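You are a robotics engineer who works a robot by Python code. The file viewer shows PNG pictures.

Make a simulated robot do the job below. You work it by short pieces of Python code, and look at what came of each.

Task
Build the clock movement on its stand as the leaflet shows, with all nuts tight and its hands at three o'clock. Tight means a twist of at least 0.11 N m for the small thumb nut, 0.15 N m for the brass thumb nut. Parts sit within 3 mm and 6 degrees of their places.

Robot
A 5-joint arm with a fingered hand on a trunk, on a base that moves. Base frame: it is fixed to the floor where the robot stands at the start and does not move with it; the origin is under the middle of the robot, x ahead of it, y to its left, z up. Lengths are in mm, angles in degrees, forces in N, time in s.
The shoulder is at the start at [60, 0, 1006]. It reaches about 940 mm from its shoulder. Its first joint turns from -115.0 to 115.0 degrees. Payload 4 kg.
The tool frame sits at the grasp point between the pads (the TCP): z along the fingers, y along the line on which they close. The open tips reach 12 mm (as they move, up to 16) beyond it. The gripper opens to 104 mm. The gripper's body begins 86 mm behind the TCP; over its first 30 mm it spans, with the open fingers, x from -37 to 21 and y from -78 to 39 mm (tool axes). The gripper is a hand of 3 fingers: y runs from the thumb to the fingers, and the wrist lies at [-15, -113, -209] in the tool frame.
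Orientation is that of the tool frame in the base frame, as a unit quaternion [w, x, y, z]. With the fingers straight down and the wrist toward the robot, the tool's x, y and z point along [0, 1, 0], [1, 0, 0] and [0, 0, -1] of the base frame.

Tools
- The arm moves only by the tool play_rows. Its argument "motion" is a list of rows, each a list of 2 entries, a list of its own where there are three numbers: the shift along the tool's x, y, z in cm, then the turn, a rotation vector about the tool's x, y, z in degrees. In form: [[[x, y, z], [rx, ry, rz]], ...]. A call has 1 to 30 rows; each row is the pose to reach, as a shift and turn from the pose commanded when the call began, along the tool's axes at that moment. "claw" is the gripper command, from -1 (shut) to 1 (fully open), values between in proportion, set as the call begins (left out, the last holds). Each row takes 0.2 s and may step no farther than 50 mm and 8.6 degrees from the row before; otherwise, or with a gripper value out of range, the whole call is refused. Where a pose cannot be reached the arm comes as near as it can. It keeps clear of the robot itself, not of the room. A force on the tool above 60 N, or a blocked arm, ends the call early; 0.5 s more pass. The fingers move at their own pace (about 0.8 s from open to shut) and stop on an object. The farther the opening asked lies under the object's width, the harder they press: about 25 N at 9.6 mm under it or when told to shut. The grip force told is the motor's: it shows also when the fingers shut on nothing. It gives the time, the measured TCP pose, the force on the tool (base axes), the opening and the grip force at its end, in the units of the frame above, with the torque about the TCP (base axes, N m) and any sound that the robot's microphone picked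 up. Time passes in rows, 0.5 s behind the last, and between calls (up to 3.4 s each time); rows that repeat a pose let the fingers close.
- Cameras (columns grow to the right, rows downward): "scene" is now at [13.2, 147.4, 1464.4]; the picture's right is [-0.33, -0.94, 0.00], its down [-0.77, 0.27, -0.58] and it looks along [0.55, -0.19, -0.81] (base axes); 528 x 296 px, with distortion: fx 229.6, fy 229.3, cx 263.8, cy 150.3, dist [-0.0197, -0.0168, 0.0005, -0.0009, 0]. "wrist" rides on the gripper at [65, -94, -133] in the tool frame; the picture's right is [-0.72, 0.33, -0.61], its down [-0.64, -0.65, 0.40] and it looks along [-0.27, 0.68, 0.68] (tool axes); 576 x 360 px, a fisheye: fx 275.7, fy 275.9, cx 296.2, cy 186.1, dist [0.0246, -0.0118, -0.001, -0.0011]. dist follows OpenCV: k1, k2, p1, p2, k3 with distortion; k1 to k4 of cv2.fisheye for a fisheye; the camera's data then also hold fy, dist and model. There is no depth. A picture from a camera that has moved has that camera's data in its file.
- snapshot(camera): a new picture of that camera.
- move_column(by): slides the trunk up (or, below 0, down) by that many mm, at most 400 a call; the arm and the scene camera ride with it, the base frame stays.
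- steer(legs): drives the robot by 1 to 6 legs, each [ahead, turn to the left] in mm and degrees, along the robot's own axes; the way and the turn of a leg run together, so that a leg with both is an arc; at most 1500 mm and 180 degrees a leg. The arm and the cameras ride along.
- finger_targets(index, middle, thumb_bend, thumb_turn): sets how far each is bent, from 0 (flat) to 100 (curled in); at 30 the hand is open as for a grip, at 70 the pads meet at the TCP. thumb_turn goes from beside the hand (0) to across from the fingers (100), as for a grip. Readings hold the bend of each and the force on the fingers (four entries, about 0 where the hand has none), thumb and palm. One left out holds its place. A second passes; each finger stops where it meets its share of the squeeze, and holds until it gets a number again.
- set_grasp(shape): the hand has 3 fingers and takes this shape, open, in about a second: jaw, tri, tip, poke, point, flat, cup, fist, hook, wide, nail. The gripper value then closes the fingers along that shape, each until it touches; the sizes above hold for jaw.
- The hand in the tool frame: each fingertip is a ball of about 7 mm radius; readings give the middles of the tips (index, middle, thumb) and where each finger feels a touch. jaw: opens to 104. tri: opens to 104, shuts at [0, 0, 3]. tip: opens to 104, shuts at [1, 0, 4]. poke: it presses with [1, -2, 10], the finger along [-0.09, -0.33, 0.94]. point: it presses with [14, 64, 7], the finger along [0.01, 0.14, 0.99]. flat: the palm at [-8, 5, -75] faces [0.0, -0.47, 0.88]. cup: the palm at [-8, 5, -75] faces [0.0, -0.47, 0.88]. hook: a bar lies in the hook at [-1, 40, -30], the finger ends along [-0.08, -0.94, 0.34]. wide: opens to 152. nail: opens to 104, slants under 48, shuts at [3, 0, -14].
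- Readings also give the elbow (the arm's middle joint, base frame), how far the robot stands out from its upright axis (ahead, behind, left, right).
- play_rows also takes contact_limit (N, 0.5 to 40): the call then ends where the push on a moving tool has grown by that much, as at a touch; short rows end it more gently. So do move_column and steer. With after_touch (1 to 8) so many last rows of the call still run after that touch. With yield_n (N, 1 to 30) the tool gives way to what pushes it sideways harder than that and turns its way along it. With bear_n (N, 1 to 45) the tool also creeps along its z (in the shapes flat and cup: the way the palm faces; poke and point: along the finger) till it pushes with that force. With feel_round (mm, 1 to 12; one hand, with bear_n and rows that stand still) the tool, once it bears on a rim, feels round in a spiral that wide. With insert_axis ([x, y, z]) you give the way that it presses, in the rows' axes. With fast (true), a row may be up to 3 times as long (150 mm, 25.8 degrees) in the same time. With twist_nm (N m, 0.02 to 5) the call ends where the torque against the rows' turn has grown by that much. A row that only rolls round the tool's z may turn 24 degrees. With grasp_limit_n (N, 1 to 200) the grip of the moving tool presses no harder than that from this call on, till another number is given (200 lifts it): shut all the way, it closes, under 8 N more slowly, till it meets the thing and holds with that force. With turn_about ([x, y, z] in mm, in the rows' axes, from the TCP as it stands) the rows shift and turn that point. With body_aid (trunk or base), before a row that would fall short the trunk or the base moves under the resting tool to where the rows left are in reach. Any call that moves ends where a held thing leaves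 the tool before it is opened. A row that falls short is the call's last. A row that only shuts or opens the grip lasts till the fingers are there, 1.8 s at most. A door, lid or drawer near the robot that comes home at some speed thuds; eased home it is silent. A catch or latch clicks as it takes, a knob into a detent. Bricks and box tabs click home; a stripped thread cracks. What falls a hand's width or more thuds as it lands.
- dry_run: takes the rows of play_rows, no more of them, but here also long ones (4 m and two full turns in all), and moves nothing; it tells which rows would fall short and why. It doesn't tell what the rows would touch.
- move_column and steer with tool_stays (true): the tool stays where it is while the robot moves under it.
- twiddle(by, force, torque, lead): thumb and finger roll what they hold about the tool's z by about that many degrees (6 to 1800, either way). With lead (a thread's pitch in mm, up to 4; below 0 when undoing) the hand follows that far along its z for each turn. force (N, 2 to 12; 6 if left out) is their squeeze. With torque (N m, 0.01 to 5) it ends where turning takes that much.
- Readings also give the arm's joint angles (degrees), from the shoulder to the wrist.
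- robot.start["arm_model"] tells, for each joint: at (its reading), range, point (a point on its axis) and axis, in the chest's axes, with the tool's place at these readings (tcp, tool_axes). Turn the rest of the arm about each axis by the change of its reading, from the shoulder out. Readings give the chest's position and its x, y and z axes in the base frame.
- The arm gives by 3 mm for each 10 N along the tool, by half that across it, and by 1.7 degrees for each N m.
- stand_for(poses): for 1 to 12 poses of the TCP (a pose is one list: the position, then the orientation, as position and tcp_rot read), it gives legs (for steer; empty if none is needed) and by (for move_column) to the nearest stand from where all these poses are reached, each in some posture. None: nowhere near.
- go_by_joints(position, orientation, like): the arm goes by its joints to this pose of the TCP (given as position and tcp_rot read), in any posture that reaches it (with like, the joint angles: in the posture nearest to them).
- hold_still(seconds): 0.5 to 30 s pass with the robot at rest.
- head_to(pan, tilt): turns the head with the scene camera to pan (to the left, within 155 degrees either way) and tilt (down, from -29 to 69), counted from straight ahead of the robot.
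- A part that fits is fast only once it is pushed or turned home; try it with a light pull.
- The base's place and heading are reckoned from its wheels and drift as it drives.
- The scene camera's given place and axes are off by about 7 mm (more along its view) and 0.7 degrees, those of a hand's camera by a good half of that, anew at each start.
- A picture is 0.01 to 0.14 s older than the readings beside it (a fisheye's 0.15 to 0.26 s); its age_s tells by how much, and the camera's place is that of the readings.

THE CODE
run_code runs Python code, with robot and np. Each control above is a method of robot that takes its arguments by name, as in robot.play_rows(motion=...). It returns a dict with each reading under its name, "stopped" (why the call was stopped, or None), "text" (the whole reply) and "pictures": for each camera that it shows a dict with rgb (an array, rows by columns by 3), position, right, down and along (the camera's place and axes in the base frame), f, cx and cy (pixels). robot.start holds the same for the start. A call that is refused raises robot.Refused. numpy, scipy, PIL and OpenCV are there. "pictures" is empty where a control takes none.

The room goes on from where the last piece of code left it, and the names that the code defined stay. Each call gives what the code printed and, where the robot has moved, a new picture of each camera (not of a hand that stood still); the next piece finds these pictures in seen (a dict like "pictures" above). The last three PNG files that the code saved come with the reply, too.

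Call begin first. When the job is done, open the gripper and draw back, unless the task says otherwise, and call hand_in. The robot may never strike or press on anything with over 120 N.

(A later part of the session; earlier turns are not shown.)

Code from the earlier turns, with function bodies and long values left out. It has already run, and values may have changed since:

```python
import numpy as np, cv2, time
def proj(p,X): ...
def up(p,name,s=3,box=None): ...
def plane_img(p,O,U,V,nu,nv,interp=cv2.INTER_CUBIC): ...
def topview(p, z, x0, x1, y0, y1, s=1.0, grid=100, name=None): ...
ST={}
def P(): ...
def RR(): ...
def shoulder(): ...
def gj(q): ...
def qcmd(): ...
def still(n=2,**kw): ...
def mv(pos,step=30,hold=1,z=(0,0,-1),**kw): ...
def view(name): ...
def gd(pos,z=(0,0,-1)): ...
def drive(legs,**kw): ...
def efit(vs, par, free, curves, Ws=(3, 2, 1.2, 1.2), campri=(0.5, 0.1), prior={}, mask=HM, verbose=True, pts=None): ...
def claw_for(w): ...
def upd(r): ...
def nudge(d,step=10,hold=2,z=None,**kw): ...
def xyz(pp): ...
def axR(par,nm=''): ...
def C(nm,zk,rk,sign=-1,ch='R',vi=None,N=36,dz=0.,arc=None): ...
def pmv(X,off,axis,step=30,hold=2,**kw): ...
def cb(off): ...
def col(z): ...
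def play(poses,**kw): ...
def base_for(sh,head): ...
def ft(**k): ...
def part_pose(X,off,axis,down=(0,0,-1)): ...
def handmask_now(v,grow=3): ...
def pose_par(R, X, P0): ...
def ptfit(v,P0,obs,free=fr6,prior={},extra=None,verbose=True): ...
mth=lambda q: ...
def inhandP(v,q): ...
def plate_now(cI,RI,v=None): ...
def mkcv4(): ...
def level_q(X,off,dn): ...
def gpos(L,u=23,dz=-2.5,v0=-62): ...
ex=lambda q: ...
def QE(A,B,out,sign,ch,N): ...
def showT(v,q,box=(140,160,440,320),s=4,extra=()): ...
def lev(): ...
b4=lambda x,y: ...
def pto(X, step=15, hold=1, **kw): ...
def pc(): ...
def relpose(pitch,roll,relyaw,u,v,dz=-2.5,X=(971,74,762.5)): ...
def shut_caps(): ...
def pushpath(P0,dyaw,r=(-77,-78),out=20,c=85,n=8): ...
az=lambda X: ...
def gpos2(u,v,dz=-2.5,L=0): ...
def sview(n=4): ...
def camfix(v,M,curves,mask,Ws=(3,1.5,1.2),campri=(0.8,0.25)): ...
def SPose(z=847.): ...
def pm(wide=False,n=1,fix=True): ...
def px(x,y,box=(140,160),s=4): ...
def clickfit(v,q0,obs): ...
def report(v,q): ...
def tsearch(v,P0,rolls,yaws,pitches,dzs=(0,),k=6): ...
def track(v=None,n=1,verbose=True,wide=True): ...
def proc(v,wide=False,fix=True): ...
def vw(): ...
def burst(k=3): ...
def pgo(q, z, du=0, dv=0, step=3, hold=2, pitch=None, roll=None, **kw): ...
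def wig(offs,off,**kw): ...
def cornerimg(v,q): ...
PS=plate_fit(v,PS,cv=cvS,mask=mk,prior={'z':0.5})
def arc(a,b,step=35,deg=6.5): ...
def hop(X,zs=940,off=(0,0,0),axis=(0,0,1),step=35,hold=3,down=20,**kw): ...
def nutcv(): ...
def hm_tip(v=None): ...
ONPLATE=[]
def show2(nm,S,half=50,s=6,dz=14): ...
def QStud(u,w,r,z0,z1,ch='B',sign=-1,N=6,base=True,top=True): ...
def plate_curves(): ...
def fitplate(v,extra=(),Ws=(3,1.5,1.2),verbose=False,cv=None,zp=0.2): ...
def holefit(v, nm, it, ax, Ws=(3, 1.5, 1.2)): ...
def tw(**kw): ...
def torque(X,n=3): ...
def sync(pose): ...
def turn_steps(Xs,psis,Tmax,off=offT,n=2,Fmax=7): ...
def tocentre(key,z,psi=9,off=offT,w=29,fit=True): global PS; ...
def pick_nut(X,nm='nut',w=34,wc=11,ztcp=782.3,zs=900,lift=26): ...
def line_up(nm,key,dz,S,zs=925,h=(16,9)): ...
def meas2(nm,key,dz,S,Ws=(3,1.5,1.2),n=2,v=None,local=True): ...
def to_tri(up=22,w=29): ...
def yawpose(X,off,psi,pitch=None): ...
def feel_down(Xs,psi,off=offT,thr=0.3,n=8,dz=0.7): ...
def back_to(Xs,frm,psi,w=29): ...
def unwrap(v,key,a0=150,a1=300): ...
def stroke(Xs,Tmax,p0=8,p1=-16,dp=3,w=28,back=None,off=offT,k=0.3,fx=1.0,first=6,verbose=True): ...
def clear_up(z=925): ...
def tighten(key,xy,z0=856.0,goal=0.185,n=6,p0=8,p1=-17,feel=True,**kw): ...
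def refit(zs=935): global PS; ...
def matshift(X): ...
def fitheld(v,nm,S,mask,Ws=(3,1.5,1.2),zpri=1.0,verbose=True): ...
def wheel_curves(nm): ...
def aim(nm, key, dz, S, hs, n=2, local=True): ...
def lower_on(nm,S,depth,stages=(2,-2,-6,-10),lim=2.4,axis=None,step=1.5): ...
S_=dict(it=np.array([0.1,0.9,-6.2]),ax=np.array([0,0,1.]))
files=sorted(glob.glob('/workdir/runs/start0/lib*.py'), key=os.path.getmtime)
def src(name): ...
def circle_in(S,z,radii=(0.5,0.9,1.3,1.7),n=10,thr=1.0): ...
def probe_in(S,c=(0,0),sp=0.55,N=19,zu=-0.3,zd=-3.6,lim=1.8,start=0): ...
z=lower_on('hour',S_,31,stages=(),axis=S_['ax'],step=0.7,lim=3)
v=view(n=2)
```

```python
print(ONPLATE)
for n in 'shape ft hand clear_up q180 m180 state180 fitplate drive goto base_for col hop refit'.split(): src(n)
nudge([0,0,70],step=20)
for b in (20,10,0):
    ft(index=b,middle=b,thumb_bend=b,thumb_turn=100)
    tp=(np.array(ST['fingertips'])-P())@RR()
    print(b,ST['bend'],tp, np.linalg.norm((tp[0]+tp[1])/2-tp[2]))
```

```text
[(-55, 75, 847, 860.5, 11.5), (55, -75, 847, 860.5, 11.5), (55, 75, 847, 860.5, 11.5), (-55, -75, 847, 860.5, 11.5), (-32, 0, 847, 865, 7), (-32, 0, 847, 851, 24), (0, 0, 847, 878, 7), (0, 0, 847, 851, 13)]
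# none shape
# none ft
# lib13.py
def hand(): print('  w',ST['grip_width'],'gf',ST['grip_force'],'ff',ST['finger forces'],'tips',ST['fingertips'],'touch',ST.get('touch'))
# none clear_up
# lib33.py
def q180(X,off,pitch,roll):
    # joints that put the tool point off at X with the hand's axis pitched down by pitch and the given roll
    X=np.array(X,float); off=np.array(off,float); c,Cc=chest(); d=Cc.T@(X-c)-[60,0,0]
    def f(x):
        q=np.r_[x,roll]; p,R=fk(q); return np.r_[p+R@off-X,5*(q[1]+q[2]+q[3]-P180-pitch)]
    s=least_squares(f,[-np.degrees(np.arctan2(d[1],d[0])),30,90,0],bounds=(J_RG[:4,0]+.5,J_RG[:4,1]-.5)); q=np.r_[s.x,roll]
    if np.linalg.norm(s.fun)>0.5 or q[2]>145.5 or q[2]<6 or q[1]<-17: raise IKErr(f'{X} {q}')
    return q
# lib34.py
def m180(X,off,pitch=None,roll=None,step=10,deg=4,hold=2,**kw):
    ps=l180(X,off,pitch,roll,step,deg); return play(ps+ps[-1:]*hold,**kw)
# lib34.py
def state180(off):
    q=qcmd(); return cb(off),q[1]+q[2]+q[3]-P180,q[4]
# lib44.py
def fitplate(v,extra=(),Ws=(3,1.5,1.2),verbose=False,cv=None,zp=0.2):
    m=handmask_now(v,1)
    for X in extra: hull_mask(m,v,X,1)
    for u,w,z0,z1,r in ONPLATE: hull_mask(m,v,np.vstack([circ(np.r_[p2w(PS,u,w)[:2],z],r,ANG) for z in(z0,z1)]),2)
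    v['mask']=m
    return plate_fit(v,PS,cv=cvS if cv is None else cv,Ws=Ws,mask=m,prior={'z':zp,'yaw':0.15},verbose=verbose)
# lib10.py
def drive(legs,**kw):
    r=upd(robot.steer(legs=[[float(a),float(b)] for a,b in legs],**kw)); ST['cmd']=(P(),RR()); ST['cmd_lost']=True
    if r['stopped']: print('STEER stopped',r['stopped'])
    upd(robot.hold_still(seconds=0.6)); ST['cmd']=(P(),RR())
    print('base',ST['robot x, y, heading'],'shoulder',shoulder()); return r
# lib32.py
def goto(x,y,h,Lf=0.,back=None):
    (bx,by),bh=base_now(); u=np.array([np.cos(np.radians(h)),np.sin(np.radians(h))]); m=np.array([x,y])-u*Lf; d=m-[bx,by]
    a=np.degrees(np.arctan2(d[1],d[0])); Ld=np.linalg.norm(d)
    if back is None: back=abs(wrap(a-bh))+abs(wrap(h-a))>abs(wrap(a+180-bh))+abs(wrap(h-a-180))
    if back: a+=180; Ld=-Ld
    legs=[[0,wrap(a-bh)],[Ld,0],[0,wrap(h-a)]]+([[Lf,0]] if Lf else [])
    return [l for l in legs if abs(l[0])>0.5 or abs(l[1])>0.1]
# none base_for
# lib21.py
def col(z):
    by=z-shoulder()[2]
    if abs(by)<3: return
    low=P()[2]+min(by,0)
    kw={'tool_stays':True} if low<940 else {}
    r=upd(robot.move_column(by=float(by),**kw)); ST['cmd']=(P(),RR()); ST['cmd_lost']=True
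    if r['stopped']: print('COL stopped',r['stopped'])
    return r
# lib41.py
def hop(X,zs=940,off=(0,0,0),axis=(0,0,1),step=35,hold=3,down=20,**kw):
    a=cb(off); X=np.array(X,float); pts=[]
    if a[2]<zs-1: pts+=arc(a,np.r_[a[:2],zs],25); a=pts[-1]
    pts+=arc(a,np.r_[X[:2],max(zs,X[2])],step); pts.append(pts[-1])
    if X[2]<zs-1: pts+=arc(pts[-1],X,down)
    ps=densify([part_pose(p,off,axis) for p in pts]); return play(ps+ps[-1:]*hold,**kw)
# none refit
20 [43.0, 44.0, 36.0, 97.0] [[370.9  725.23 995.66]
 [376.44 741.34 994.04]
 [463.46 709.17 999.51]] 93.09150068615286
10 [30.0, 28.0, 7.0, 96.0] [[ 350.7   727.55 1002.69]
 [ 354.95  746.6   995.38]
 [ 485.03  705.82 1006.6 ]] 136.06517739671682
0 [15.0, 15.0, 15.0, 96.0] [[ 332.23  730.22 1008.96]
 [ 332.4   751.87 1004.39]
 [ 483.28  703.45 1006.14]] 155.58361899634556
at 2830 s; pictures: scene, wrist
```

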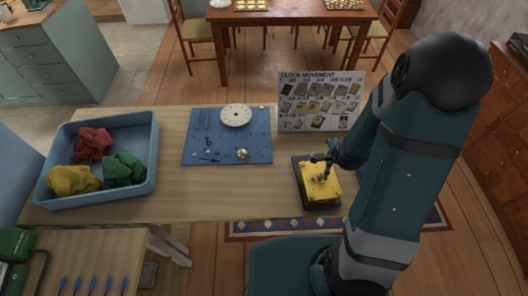

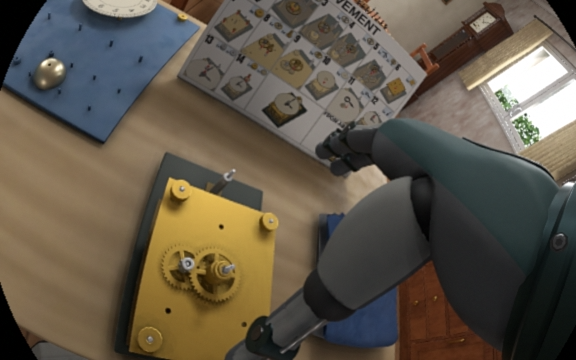

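```python
for k in range(3):
    ft(index=0,middle=0,thumb_bend=0,thumb_turn=100)
    tp=np.array(ST['fingertips'])
    print(ST['bend'],tp.tolist(), np.linalg.norm((tp[0]+tp[1])/2-tp[2]))
print(ST['text'])
```

```text
[2.0, 5.0, 1.0, 94.0] [[11.4, 94.3, -21.0], [-10.9, 100.2, -14.4], [3.3, -78.3, -6.8]] 175.91451048733873
[0.0, 0.0, 0.0, 94.0] [[11.9, 95.6, -24.3], [-9.8, 105.9, -19.2], [3.3, -78.3, -6.8]] 179.68713782572198
[0.0, 0.0, 0.0, 94.0] [[11.9, 95.6, -24.3], [-9.8, 105.9, -19.2], [3.3, -78.3, -6.8]] 179.68713782572198
clock: 2834.3
position: [809.2, 263.9, 985.1]
tcp_rot: [-0.011, -0.626, 0.78, -0.002]
ft_force: [-0.5, -0.2, -0.4]
mean force: [-0.01, -0.05, -0.14]
moment: [0.0, -0.02, 0.02]
grip_width: 160.7
grip_force: 0.0
shape: fingers
bend: [0.0, 0.0, 0.0, 94.0]
finger forces: [0.0, 0.1, 0.0, 0.1, 0.0, 0.0]
fingertips: [[11.9, 95.6, -24.3], [-9.8, 105.9, -19.2], [3.3, -78.3, -6.8]]
joint angles: [12.2, 23.3, 0.0, 144.5, 0.0, -25.3, 1.8]
elbow: [1034.4, 236.1, 1532.0]
trunk travel left (down, up): [-747.0, 243.0]
robot x, y, heading: [1255.5, 203.9, -178.6]
stands out: [562.0, 286.0, 326.0, 326.0]
chest position: [1260.4, 205.9, 1234.6]
chest axes: [[-0.9998, -0.0192, 0.0], [0.0192, -0.9998, -0.0001], [0.0, -0.0001, 1.0]]
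head pan, tilt: [-0.1, 55.0]
at 2834 s; pictures: scene, wrist
```

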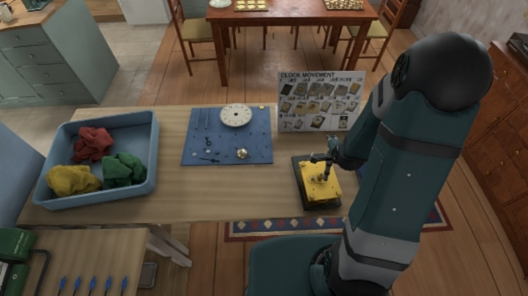

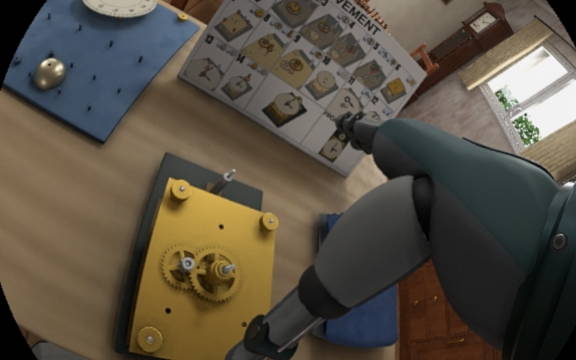

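```python
ONPLATE+= [(0,0,847,858,27),(0,0,847,875,11)]
for n in 'tri_caps hand_caps clearance Rdown handmask_now claw_for pick_nut line_up tw stroke tighten to_tri yawpose m2w matshift topview level'.split(): src(n)
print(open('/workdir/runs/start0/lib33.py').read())
```

```text
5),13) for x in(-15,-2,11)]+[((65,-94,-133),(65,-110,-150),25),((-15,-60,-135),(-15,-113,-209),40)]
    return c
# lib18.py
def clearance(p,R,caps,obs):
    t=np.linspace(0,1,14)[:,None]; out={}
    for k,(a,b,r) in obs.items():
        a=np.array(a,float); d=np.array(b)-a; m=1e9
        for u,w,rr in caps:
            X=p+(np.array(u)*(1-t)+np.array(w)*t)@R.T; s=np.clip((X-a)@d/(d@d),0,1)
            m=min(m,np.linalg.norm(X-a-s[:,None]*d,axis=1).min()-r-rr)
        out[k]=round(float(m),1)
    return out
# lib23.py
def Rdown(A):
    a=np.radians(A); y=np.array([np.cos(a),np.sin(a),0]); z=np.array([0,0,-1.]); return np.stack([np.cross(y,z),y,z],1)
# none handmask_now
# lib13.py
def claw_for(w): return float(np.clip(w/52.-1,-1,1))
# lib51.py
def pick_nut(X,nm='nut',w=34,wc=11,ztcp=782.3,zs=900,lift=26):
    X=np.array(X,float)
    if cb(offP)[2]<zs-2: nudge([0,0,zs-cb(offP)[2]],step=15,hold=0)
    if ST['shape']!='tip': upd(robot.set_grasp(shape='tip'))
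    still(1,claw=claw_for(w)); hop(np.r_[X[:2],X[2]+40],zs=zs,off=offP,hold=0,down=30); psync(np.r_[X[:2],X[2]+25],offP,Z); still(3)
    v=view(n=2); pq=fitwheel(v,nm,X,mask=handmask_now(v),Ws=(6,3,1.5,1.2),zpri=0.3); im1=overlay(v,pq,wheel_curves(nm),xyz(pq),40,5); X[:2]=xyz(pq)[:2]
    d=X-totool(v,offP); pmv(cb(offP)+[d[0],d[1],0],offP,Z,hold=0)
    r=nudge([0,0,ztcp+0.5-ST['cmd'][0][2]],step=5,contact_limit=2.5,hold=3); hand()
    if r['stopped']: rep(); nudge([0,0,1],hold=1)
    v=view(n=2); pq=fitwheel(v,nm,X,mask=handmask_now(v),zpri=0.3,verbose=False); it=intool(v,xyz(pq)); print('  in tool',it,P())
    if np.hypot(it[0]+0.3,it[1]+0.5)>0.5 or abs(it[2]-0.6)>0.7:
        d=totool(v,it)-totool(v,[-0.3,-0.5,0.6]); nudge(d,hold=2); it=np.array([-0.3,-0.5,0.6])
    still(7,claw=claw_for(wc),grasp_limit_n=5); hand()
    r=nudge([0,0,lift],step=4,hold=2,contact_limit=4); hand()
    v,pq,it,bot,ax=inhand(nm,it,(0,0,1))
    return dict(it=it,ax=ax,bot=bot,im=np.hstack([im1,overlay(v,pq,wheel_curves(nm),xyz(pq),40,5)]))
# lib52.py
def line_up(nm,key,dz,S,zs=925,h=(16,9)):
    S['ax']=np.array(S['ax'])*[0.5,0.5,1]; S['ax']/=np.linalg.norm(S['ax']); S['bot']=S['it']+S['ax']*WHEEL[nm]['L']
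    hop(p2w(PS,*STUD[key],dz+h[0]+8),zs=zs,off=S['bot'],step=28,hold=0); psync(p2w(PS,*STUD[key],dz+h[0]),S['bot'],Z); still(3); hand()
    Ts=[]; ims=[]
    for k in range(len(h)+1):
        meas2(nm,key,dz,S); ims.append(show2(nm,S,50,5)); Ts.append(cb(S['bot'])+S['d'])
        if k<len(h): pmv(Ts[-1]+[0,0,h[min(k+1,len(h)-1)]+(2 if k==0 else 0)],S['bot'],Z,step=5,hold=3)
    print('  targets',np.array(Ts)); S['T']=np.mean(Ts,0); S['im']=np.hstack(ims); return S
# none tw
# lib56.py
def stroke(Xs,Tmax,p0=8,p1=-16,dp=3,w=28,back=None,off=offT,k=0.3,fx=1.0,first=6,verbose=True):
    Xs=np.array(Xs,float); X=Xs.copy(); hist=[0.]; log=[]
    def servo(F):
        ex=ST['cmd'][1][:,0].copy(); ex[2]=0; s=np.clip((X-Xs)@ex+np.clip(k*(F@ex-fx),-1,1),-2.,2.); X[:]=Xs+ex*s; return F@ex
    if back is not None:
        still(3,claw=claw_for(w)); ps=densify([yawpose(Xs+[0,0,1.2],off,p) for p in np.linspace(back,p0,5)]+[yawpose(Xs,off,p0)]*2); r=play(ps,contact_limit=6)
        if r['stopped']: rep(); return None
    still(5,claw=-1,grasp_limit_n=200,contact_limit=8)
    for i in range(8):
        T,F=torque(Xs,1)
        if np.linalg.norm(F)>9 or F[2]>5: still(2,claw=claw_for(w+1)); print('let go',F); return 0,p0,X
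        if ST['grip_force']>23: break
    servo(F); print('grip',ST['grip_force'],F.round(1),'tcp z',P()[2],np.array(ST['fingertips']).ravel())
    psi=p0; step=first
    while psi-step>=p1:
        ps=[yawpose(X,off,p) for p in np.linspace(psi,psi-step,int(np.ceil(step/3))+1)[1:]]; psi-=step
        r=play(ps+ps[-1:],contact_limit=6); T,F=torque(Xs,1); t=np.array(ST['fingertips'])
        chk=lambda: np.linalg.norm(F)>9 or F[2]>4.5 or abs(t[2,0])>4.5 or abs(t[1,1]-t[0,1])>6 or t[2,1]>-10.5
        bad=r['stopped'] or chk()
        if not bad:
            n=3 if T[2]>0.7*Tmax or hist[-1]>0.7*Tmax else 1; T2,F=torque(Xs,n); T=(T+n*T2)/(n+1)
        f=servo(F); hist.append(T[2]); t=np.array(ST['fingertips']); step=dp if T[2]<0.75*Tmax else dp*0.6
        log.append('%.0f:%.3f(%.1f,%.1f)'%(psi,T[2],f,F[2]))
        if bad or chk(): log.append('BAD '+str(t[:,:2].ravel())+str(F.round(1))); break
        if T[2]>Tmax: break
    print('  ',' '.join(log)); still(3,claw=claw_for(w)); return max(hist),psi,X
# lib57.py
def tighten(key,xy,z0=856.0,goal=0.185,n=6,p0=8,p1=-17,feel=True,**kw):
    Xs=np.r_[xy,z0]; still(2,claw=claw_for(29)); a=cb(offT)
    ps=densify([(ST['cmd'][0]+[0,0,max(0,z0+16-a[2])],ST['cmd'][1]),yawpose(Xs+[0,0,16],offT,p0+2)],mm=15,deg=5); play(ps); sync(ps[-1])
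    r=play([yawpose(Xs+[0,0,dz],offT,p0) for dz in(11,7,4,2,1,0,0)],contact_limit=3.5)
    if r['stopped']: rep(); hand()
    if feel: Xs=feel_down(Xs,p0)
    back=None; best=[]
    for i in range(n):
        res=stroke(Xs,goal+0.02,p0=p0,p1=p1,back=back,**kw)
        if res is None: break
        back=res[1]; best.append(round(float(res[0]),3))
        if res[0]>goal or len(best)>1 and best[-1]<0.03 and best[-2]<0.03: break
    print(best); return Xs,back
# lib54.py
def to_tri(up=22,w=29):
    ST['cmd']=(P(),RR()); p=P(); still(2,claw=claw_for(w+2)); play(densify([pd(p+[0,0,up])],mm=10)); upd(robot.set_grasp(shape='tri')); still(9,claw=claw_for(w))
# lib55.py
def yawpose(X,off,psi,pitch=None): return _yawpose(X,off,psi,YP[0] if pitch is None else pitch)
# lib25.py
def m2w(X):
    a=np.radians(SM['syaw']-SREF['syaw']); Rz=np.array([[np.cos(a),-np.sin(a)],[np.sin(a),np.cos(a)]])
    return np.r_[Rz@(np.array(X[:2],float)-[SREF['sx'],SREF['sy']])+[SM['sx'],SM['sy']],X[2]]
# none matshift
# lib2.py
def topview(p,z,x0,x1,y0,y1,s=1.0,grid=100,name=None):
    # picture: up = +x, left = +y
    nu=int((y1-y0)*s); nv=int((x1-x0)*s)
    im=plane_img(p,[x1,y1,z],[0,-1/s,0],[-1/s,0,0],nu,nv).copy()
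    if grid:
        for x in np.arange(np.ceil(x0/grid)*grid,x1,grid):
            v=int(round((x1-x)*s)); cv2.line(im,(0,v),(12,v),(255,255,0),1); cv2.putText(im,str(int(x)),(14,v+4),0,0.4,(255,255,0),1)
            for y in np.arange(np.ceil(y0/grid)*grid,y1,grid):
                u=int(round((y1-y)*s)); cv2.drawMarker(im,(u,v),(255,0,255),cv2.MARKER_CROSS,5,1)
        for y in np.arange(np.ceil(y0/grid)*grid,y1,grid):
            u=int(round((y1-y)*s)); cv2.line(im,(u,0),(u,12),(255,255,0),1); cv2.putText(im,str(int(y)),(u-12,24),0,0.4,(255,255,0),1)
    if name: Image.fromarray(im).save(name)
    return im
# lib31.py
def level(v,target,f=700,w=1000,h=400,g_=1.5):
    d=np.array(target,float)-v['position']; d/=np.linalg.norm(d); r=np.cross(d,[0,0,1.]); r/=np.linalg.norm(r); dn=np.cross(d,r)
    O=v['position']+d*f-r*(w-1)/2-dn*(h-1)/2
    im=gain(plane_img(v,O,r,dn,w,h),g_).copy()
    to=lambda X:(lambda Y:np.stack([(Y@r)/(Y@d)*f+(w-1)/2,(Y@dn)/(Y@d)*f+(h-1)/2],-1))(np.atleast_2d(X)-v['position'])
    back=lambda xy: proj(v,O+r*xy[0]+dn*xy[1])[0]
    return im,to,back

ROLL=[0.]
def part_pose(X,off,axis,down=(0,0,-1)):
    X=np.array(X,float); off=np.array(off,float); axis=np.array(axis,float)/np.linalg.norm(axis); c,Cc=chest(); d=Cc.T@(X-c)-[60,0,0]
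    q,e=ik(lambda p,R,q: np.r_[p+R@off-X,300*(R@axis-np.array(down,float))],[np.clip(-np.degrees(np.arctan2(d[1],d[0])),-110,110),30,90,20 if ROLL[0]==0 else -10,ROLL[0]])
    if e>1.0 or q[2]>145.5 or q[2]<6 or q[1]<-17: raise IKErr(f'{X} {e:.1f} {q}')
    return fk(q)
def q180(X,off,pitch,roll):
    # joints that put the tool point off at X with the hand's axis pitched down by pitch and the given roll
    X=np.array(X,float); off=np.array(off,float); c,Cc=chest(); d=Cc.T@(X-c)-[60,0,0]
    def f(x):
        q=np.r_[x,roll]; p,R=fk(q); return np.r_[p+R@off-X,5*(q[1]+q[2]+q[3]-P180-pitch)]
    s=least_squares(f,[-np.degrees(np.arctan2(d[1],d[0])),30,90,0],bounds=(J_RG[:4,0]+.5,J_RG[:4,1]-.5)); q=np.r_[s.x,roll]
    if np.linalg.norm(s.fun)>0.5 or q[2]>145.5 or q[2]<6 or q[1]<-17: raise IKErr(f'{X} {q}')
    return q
at 2834 s; pictures: none, as the robot has not moved
```

```python
src('tri_caps'); src('hand_caps'); src('plane_img')
def handplane(v,x=0,s=4,y0=-100,y1=80,z0=-100,z1=20):
    p,R=v['tool']; O=p+R@np.array([x,y0,z0.__float__()]); im=gain(plane_img(v,O,R[:,1]/s,R[:,2]/s,int((y1-y0)*s),int((z1-z0)*s)),1.6).copy()
    for t in ST['fingertips']: cv2.circle(im,(int((t[1]-y0)*s),int((t[2]-z0)*s)),3,(255,0,0),-1)
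    for y in range(y0,y1,20):
        for z in range(z0,z1,20): cv2.drawMarker(im,(int((y-y0)*s),int((z-z0)*s)),(0,255,255),cv2.MARKER_CROSS,5,1)
    return im
upd(robot.set_grasp(shape='tri')); ims=[]
for w in (104,74):
    still(8,claw=claw_for(w)); v=view(n=1); print(w,ST['bend'],ST['fingertips'],ST['grip_width']); ims.append(handplane(v))
upd(robot.set_grasp(shape='wide')); still(6); v=view(n=1); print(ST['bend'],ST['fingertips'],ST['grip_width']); ims.append(handplane(v))
still(6,claw=0); v=view(n=1); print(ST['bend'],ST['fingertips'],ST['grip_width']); ims.append(handplane(v))
save(np.vstack([np.hstack(ims[:2]),np.hstack(ims[2:])]),'a.png')
```

```text
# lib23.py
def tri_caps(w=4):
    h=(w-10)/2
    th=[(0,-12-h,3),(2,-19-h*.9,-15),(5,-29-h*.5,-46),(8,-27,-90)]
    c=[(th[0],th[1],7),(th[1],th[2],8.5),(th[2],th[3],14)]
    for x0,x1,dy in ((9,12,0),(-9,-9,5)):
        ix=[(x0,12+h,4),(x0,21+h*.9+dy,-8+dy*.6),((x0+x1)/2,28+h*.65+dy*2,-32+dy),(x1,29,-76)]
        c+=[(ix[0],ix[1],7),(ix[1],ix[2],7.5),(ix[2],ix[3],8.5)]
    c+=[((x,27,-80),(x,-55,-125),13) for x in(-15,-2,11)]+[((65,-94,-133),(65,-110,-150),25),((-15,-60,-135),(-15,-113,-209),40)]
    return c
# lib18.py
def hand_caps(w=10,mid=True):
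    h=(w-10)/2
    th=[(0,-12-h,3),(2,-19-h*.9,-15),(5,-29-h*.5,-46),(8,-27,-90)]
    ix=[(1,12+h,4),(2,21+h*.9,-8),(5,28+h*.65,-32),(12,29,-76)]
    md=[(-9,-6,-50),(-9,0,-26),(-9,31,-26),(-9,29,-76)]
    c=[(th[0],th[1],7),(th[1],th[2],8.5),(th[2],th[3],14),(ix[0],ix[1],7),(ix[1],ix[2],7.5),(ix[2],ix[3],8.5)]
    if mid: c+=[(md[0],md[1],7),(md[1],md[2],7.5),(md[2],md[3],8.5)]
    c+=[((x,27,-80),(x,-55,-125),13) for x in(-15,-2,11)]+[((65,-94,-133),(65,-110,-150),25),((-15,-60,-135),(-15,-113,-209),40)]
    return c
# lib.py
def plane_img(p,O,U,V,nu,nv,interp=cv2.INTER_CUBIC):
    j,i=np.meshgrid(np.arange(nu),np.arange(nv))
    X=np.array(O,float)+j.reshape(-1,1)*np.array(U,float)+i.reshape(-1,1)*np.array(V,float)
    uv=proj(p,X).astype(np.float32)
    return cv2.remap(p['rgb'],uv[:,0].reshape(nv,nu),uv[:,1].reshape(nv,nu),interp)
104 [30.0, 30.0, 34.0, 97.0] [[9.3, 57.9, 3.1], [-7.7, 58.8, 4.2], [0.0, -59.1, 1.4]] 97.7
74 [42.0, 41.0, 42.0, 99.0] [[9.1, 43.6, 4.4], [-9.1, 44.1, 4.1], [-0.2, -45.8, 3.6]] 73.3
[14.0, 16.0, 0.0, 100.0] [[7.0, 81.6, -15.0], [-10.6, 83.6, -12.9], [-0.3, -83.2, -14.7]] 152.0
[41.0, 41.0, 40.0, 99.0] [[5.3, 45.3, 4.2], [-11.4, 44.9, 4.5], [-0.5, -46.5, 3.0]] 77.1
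at 2846 s; pictures: scene, wrist, a.png
```

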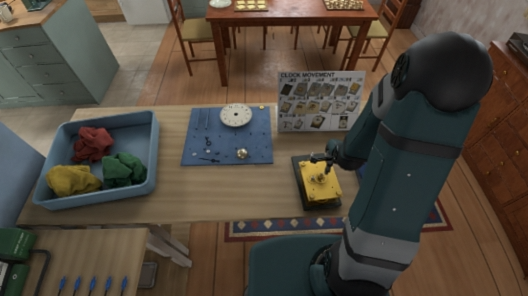

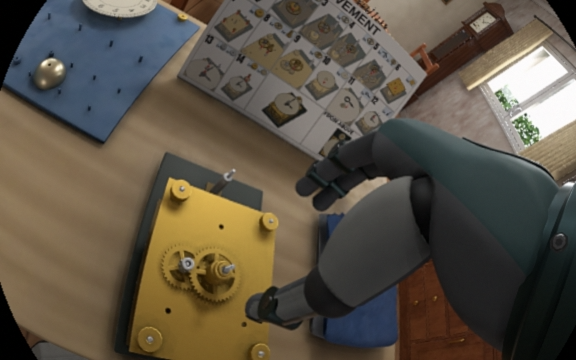

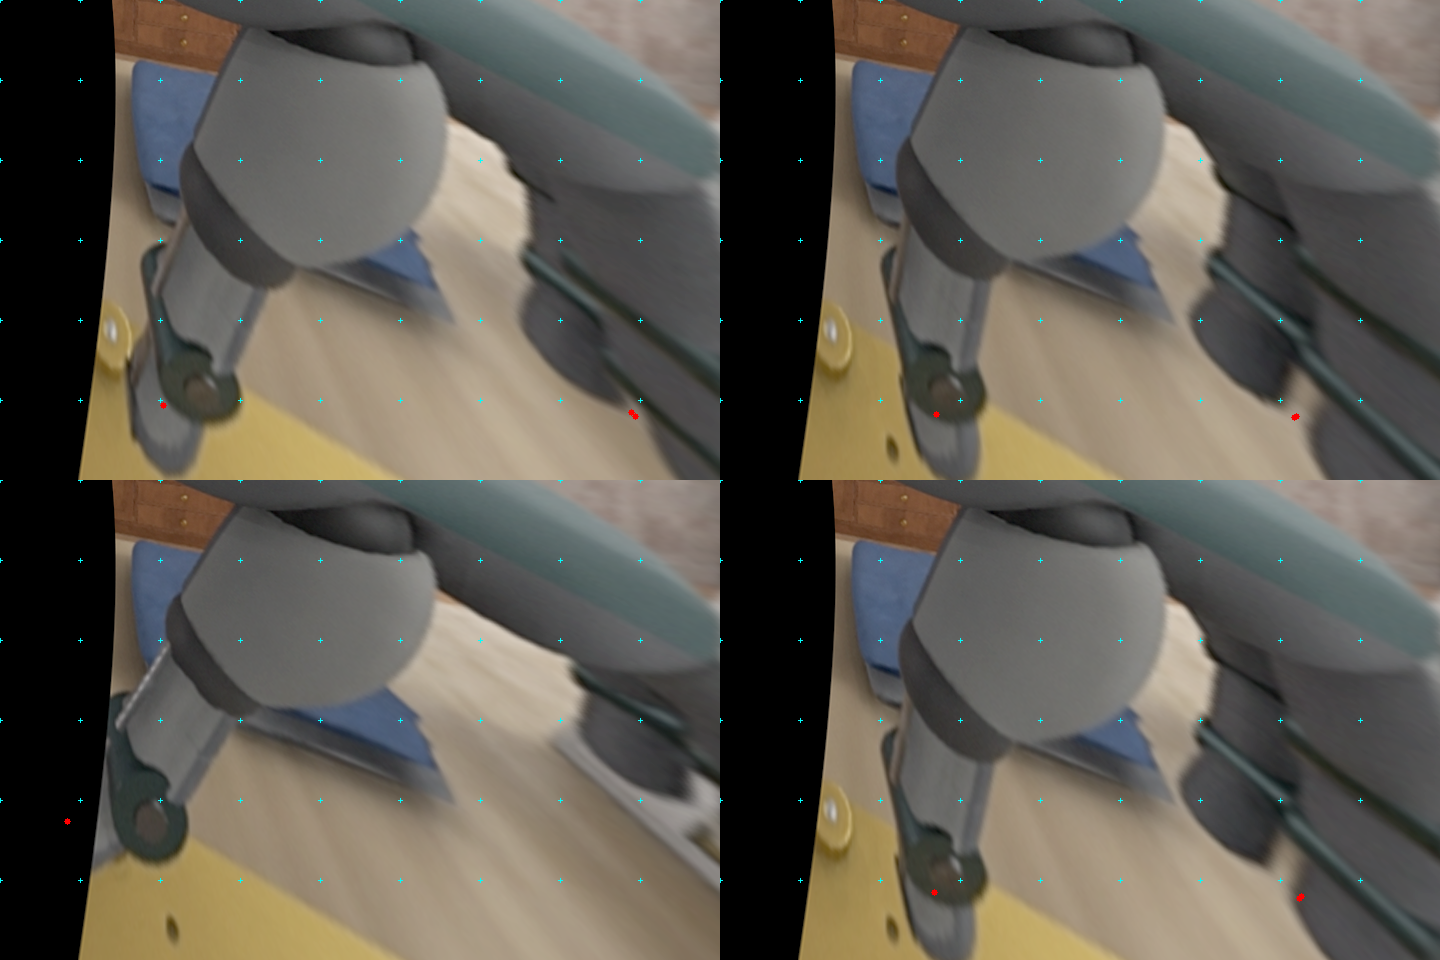

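```python
upd(robot.set_grasp(shape='tri'))
import dis
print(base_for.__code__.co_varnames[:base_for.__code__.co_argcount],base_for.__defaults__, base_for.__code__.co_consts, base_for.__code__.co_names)
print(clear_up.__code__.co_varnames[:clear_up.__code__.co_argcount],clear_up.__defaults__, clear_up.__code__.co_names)
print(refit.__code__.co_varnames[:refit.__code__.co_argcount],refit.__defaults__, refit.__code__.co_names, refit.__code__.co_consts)
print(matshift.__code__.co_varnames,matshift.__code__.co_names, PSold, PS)
ims=[]
upd(robot.head_to(pan=45,tilt=69)); s1=robot.snapshot(camera='scene')['pictures']['scene']
upd(robot.head_to(pan=0,tilt=69)); s2=robot.snapshot(camera='scene')['pictures']['scene']
upd(robot.head_to(pan=0,tilt=55))
save(np.vstack([up(s1,None,2),up(s2,None,2)]),'a.png')
src('proj'); src('onz'); print(s1.keys())
```

```text
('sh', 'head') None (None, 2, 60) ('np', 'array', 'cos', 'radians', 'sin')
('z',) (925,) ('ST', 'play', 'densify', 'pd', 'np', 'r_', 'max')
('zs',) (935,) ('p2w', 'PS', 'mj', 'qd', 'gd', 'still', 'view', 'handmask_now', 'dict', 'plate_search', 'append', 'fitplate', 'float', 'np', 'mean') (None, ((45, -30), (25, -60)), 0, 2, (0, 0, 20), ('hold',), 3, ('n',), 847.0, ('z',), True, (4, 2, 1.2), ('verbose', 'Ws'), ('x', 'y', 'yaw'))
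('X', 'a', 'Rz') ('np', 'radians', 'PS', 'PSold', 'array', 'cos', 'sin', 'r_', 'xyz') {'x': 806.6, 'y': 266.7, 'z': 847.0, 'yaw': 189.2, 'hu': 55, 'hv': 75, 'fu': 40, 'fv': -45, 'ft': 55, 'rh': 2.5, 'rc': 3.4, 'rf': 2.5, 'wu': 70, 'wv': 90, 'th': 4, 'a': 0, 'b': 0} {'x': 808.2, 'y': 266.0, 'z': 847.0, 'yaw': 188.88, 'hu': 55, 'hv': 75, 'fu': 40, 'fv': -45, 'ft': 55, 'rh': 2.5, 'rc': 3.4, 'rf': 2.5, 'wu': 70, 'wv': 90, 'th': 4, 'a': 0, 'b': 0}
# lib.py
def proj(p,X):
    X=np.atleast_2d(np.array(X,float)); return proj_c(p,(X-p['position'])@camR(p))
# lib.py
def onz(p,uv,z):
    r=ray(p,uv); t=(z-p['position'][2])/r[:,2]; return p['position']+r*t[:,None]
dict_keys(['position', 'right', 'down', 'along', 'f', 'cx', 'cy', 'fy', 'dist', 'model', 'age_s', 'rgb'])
at 2851 s; pictures: scene, wrist, a.png
```

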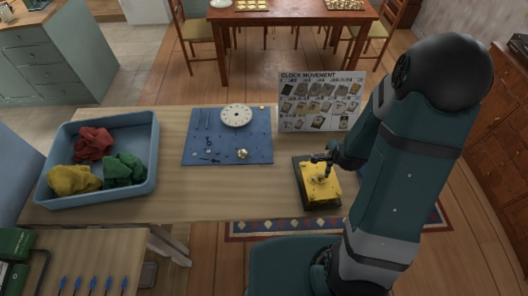

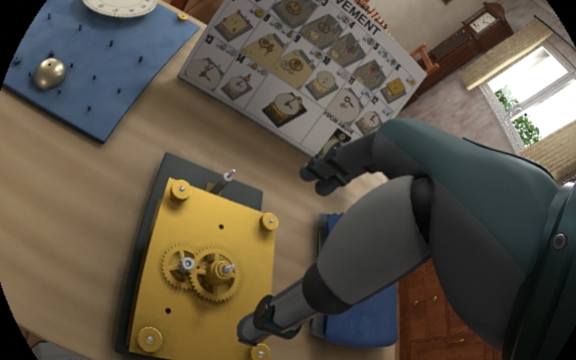

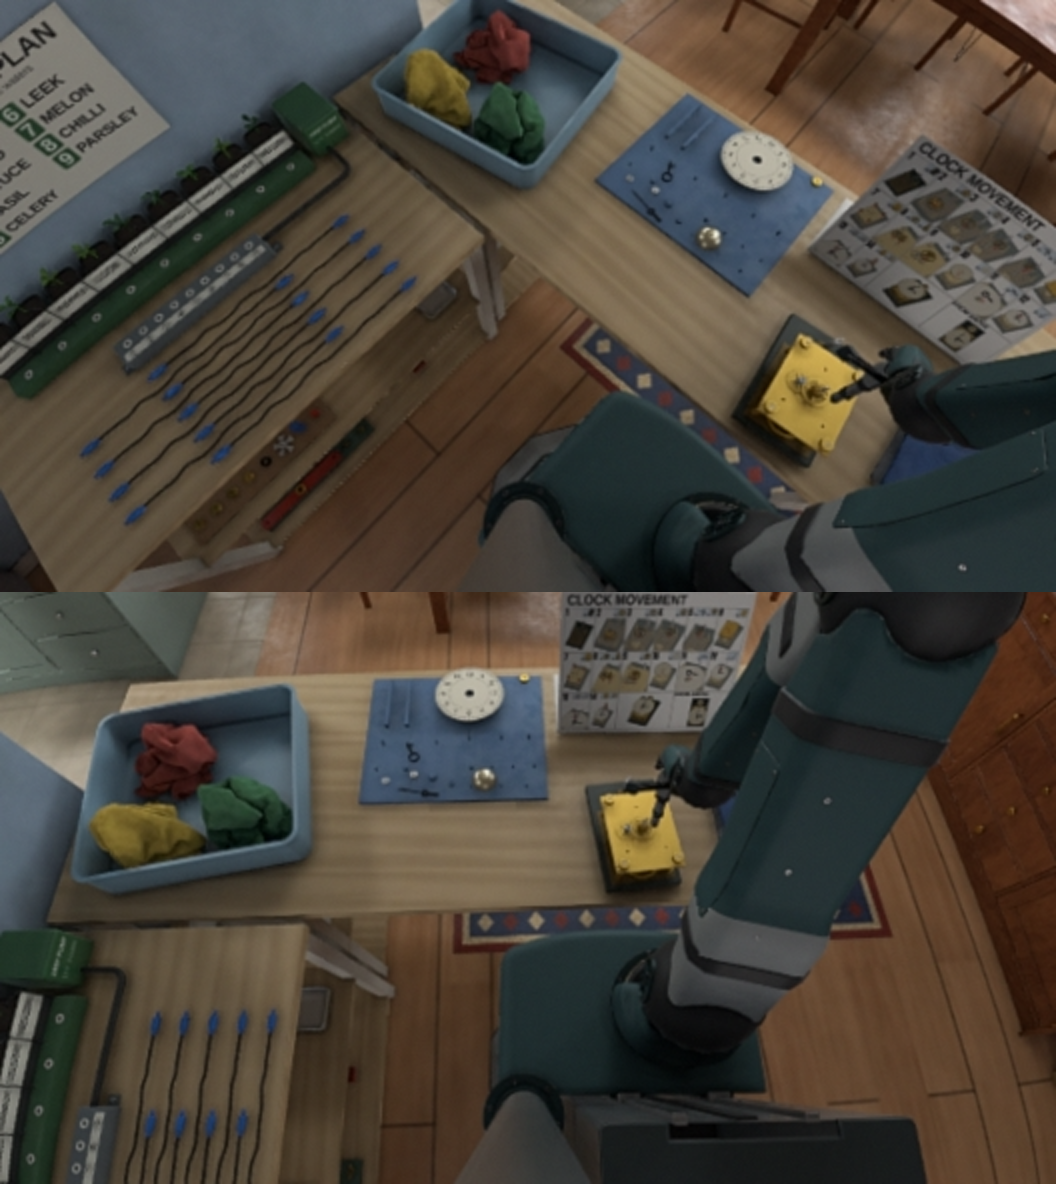

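```python
q=qcmd(); print(q)
gd(np.array([770,265,1010.]))
drive([[0,62.6]])
q=qcmd(); q[0]=55; gj(q); ST['cmd_lost']=False; print(P())
drive([[262,0]])
col(1110); print(shoulder(),P())
upd(robot.head_to(pan=-55,tilt=50))
```

```text
[ 12.17  22.4  144.82 -24.79   1.64]
base [1261.0, 204.8, -116.7] shoulder [1233.71  152.21 1229.7 ]
[ 807.5   72.7 1009.9]
base [1145.0, -31.1, -116.2] shoulder [1118.49  -84.03 1229.11]
[1118.19  -84.83 1109.9 ] [ 691.  -161.7 1010.3]
at 2864 s; pictures: scene, wrist
```

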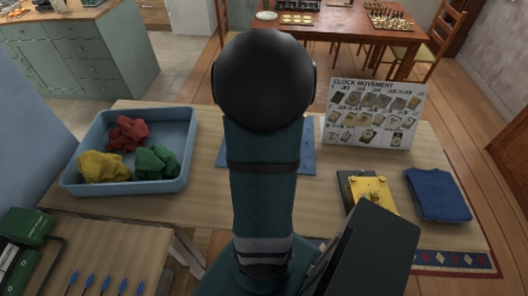

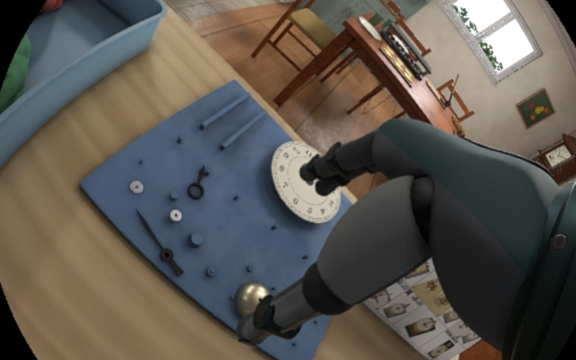

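```python
for n in 'efit C sil overlay dots circ disc xyz'.split(): src(n)
hop([420,-90,900],zs=960,hold=2); gd(np.array([420,-90,900.])); still(3); vA=view(n=3)
mv([365,-100,850],step=15,hold=3); vB=view(n=3)
save(np.hstack([topview(vA,795,290,510,-240,-20,s=4,grid=50),topview(vB,795,290,510,-240,-20,s=4,grid=50)]),'a.png')
```

```text
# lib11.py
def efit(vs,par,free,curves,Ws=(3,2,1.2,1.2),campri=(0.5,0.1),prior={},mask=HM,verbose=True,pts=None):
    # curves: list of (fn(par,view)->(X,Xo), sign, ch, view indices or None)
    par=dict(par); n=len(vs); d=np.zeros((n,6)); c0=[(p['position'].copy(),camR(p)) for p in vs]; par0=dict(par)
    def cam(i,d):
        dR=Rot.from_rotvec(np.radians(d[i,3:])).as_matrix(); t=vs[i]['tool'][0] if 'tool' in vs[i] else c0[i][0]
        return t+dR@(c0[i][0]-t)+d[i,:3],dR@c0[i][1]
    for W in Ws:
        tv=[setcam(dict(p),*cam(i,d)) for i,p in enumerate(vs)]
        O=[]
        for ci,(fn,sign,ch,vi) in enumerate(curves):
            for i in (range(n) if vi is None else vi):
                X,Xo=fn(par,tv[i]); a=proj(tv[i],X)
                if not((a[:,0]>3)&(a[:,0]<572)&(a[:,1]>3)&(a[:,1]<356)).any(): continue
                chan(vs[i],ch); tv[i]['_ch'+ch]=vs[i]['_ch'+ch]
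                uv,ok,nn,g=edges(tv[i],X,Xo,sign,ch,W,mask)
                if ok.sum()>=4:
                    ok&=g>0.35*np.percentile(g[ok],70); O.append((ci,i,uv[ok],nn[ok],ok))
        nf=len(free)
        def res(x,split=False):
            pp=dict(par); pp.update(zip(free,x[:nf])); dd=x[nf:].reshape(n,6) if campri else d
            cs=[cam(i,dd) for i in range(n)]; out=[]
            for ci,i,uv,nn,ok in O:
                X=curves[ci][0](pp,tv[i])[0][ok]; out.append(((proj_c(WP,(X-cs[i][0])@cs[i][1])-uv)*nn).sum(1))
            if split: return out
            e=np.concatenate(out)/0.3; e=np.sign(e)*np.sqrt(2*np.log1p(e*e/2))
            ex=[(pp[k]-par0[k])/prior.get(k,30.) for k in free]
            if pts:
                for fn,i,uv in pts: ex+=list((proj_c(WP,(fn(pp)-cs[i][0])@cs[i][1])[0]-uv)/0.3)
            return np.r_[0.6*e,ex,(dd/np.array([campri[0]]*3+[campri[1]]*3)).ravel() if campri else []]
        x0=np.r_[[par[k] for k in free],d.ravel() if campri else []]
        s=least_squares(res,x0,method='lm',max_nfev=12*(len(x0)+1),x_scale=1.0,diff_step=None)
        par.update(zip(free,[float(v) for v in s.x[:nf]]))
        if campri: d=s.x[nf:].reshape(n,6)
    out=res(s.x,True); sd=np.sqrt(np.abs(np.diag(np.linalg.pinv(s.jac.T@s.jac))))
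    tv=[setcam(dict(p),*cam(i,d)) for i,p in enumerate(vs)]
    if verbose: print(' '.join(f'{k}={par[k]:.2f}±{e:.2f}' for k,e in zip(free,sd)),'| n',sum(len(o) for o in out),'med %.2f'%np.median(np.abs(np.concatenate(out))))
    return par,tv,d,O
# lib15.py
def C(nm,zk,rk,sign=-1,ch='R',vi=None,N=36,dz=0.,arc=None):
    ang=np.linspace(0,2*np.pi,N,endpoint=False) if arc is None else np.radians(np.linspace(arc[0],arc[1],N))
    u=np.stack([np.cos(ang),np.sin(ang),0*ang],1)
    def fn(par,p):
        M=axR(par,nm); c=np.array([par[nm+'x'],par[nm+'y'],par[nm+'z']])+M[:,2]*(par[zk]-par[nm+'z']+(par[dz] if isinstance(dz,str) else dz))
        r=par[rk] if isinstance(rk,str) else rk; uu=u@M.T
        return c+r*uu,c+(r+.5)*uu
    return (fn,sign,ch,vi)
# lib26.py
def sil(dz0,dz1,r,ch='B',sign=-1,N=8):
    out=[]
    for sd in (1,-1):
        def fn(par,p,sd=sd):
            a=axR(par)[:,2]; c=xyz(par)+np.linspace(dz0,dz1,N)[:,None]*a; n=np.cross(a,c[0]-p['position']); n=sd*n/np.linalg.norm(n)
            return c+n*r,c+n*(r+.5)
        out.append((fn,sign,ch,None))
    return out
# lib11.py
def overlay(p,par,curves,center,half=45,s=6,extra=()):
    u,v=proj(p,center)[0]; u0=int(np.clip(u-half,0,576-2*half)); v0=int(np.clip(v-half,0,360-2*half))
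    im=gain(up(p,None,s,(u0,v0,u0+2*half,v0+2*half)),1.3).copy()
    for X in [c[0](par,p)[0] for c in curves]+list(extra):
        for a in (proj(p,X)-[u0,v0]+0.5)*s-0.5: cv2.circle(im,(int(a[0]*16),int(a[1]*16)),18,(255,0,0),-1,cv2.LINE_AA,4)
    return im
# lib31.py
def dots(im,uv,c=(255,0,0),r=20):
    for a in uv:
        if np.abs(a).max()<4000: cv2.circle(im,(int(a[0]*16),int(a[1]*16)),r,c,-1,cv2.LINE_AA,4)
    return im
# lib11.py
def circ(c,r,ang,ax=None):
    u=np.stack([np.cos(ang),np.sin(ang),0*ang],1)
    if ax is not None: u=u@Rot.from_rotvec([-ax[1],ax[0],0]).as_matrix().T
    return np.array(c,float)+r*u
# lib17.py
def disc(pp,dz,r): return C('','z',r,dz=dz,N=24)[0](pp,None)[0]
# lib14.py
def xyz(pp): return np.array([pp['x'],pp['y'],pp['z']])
at 2871 s; pictures: scene, wrist, a.png
```

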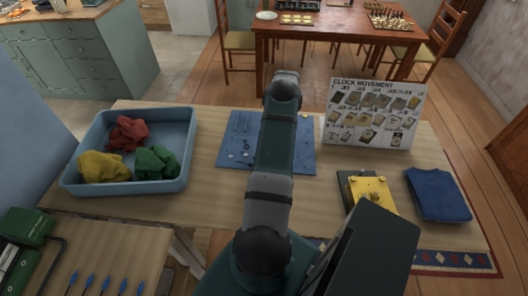

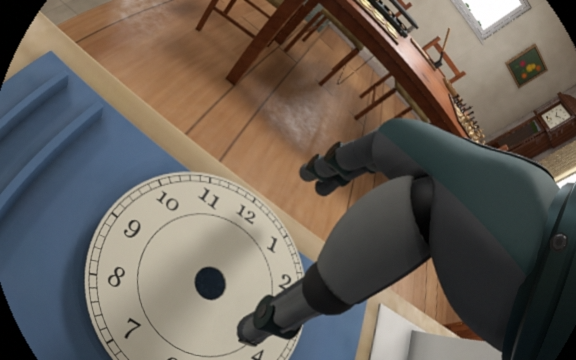

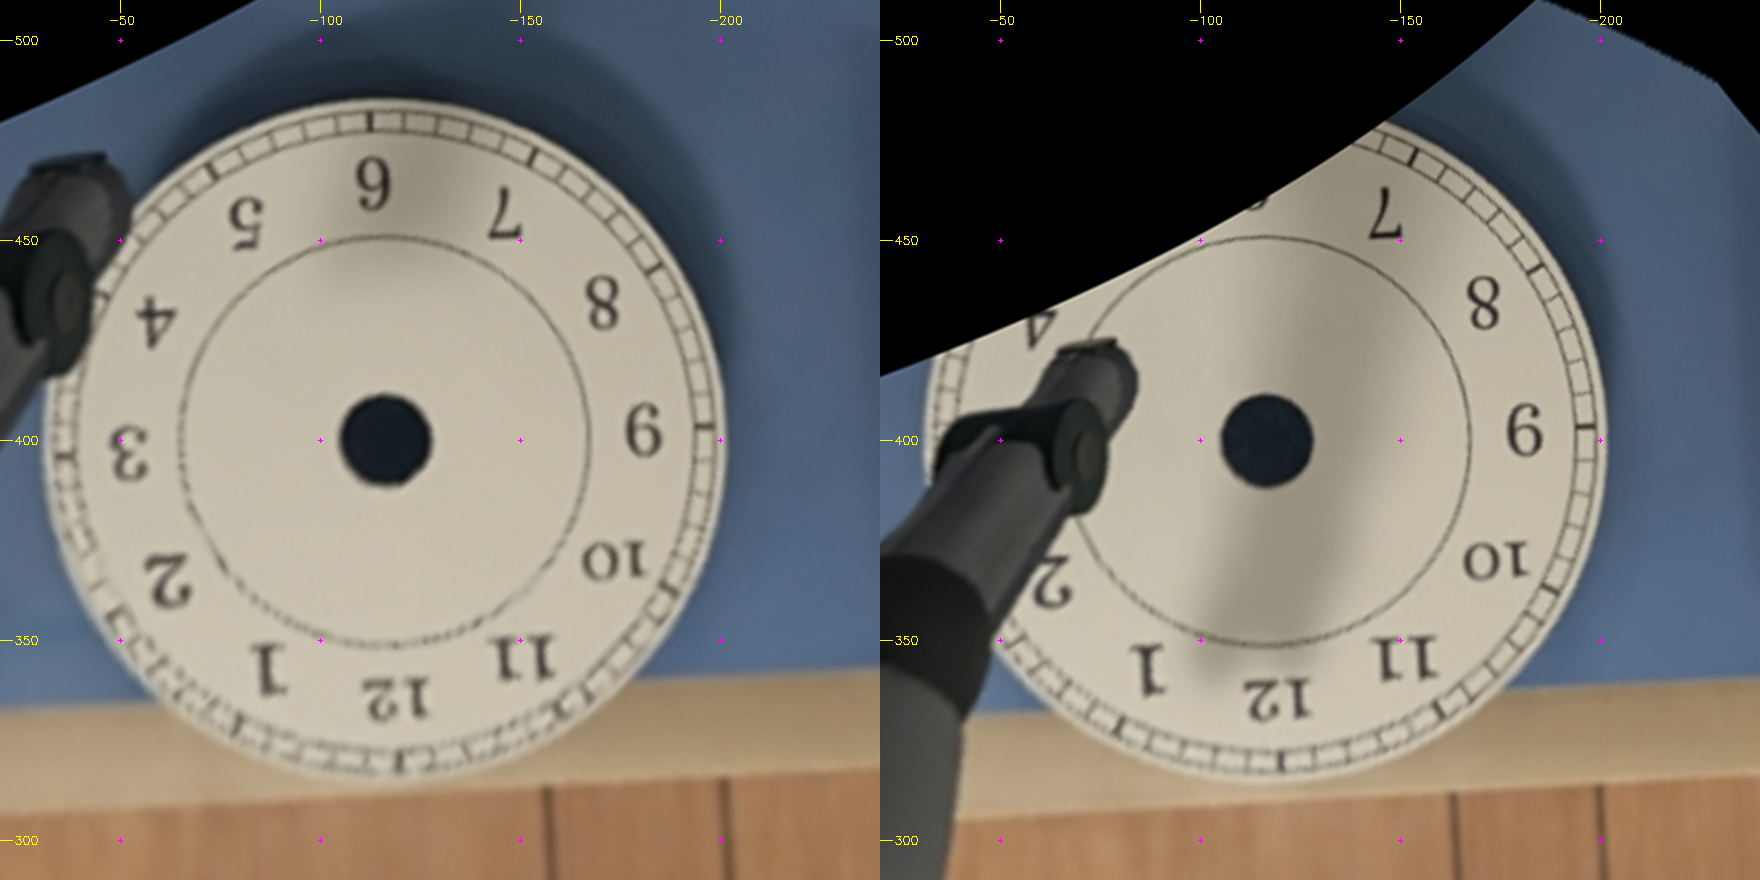

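```python
code=r'''
DIAL=dict(R=85.3,rh=11.4)
def cvDial(ch='R'): return [C('','z','R',-1,ch,None,72),C('','z','rh',1,ch,None,24)]
def dial_yaw(v,pp,mask,y0):
    M=axR(pp); ang=np.radians(np.arange(0,360,0.25)); rs=np.linspace(78.3,81.0,5)
    X=xyz(pp)+(rs[:,None,None]*np.stack([np.cos(ang),np.sin(ang),0*ang],1)[None])@M.T
    uv=proj(v,X.reshape(-1,3)).astype(np.float32).reshape(len(rs),-1,2)
    g=cv2.remap(v['rgb'].mean(2).astype(np.float32),uv[...,0],uv[...,1],cv2.INTER_CUBIC).mean(0)
    ok=cv2.remap(mask.astype(np.float32),uv[...,0],uv[...,1],cv2.INTER_NEAREST,borderValue=0).min(0)>0
    from scipy.ndimage import gaussian_filter1d as gf, minimum_filter1d as mf
    ok=mf(ok.astype(int),17,mode='wrap')>0; d=(gf(g,8,mode='wrap')-gf(g,1.5,mode='wrap'))/gf(g,8,mode='wrap'); out=[]
    for k in range(12):
        i=(int(round((y0+30*k)*4))+np.arange(-10,11))%1440
        if ok[i].all() and d[i].max()>0.06:
            j=np.argmax(d[i]); w=np.clip(d[i]-0.5*d[i][j],0,None)*(abs(np.arange(21)-j)<5); out.append((np.round((y0+30*k)*4)+((np.arange(21)-10)*w).sum()/w.sum())/4-30*k)
    return np.array(out)
def fitdial(v,pp,free=('x','y','z','a','b'),Ws=(5,3,1.5,1.2),prior={},verbose=True,mask=None):
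    m=handmask_now(v,1) if mask is None else mask; v['mask']=m
    pp,_,_,O=efit([v],pp,list(free),cvDial(),Ws=Ws,campri=None,mask=m,prior=prior,verbose=verbose)
    ys=dial_yaw(v,pp,m,pp['yaw']); 
    if len(ys): pp['yaw']=float(np.median(ys))
    if verbose: print('  yaw',round(pp['yaw'],2),ys.round(1))
    return pp
'''
open('/workdir/runs/start0/lib60.py','w').write(code); exec(code); files.append('/workdir/runs/start0/lib60.py')
PD=dict(x=400,y=-116.5,z=795,a=0,b=0,R=85.3,rh=11.4,yaw=182.7)
m=handmask_now(vB,1); save((vB['rgb']*(0.4+0.6*(m[...,None]>0))).astype(np.uint8),'m.png')
pp,_,_,O=efit([vA,vB],PD,['x','y','z','R','rh'],cvDial(),Ws=(4,2,1.2),mask=m)
PD.update(R=pp['R'],rh=pp['rh'])
for v in (vA,vB): pq=fitdial(v,PD,mask=m)
```

```text
x=399.21±0.96 y=-115.97±0.60 z=793.21±2.28 R=86.04±0.92 rh=11.70±0.14 | n 122 med 0.11
x=399.02±0.12 y=-115.83±0.11 z=793.03±0.35 a=0.45±0.46 b=-0.19±0.26 | n 69 med 0.10
  yaw 182.53 [182.7 182.8 182.5 182.5 182.5 182.5 182.8 182.8 182.5 182.5]
x=399.30±0.11 y=-116.13±0.09 z=793.09±0.22 a=0.64±0.47 b=-0.55±0.26 | n 53 med 0.06
<string>:11: RuntimeWarning: invalid value encountered in divide
  yaw 182.59 [182.7 182.6 182.3 182.4 182.6 182.8 180.8 182.7]
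at 2871 s; pictures: m.png
```

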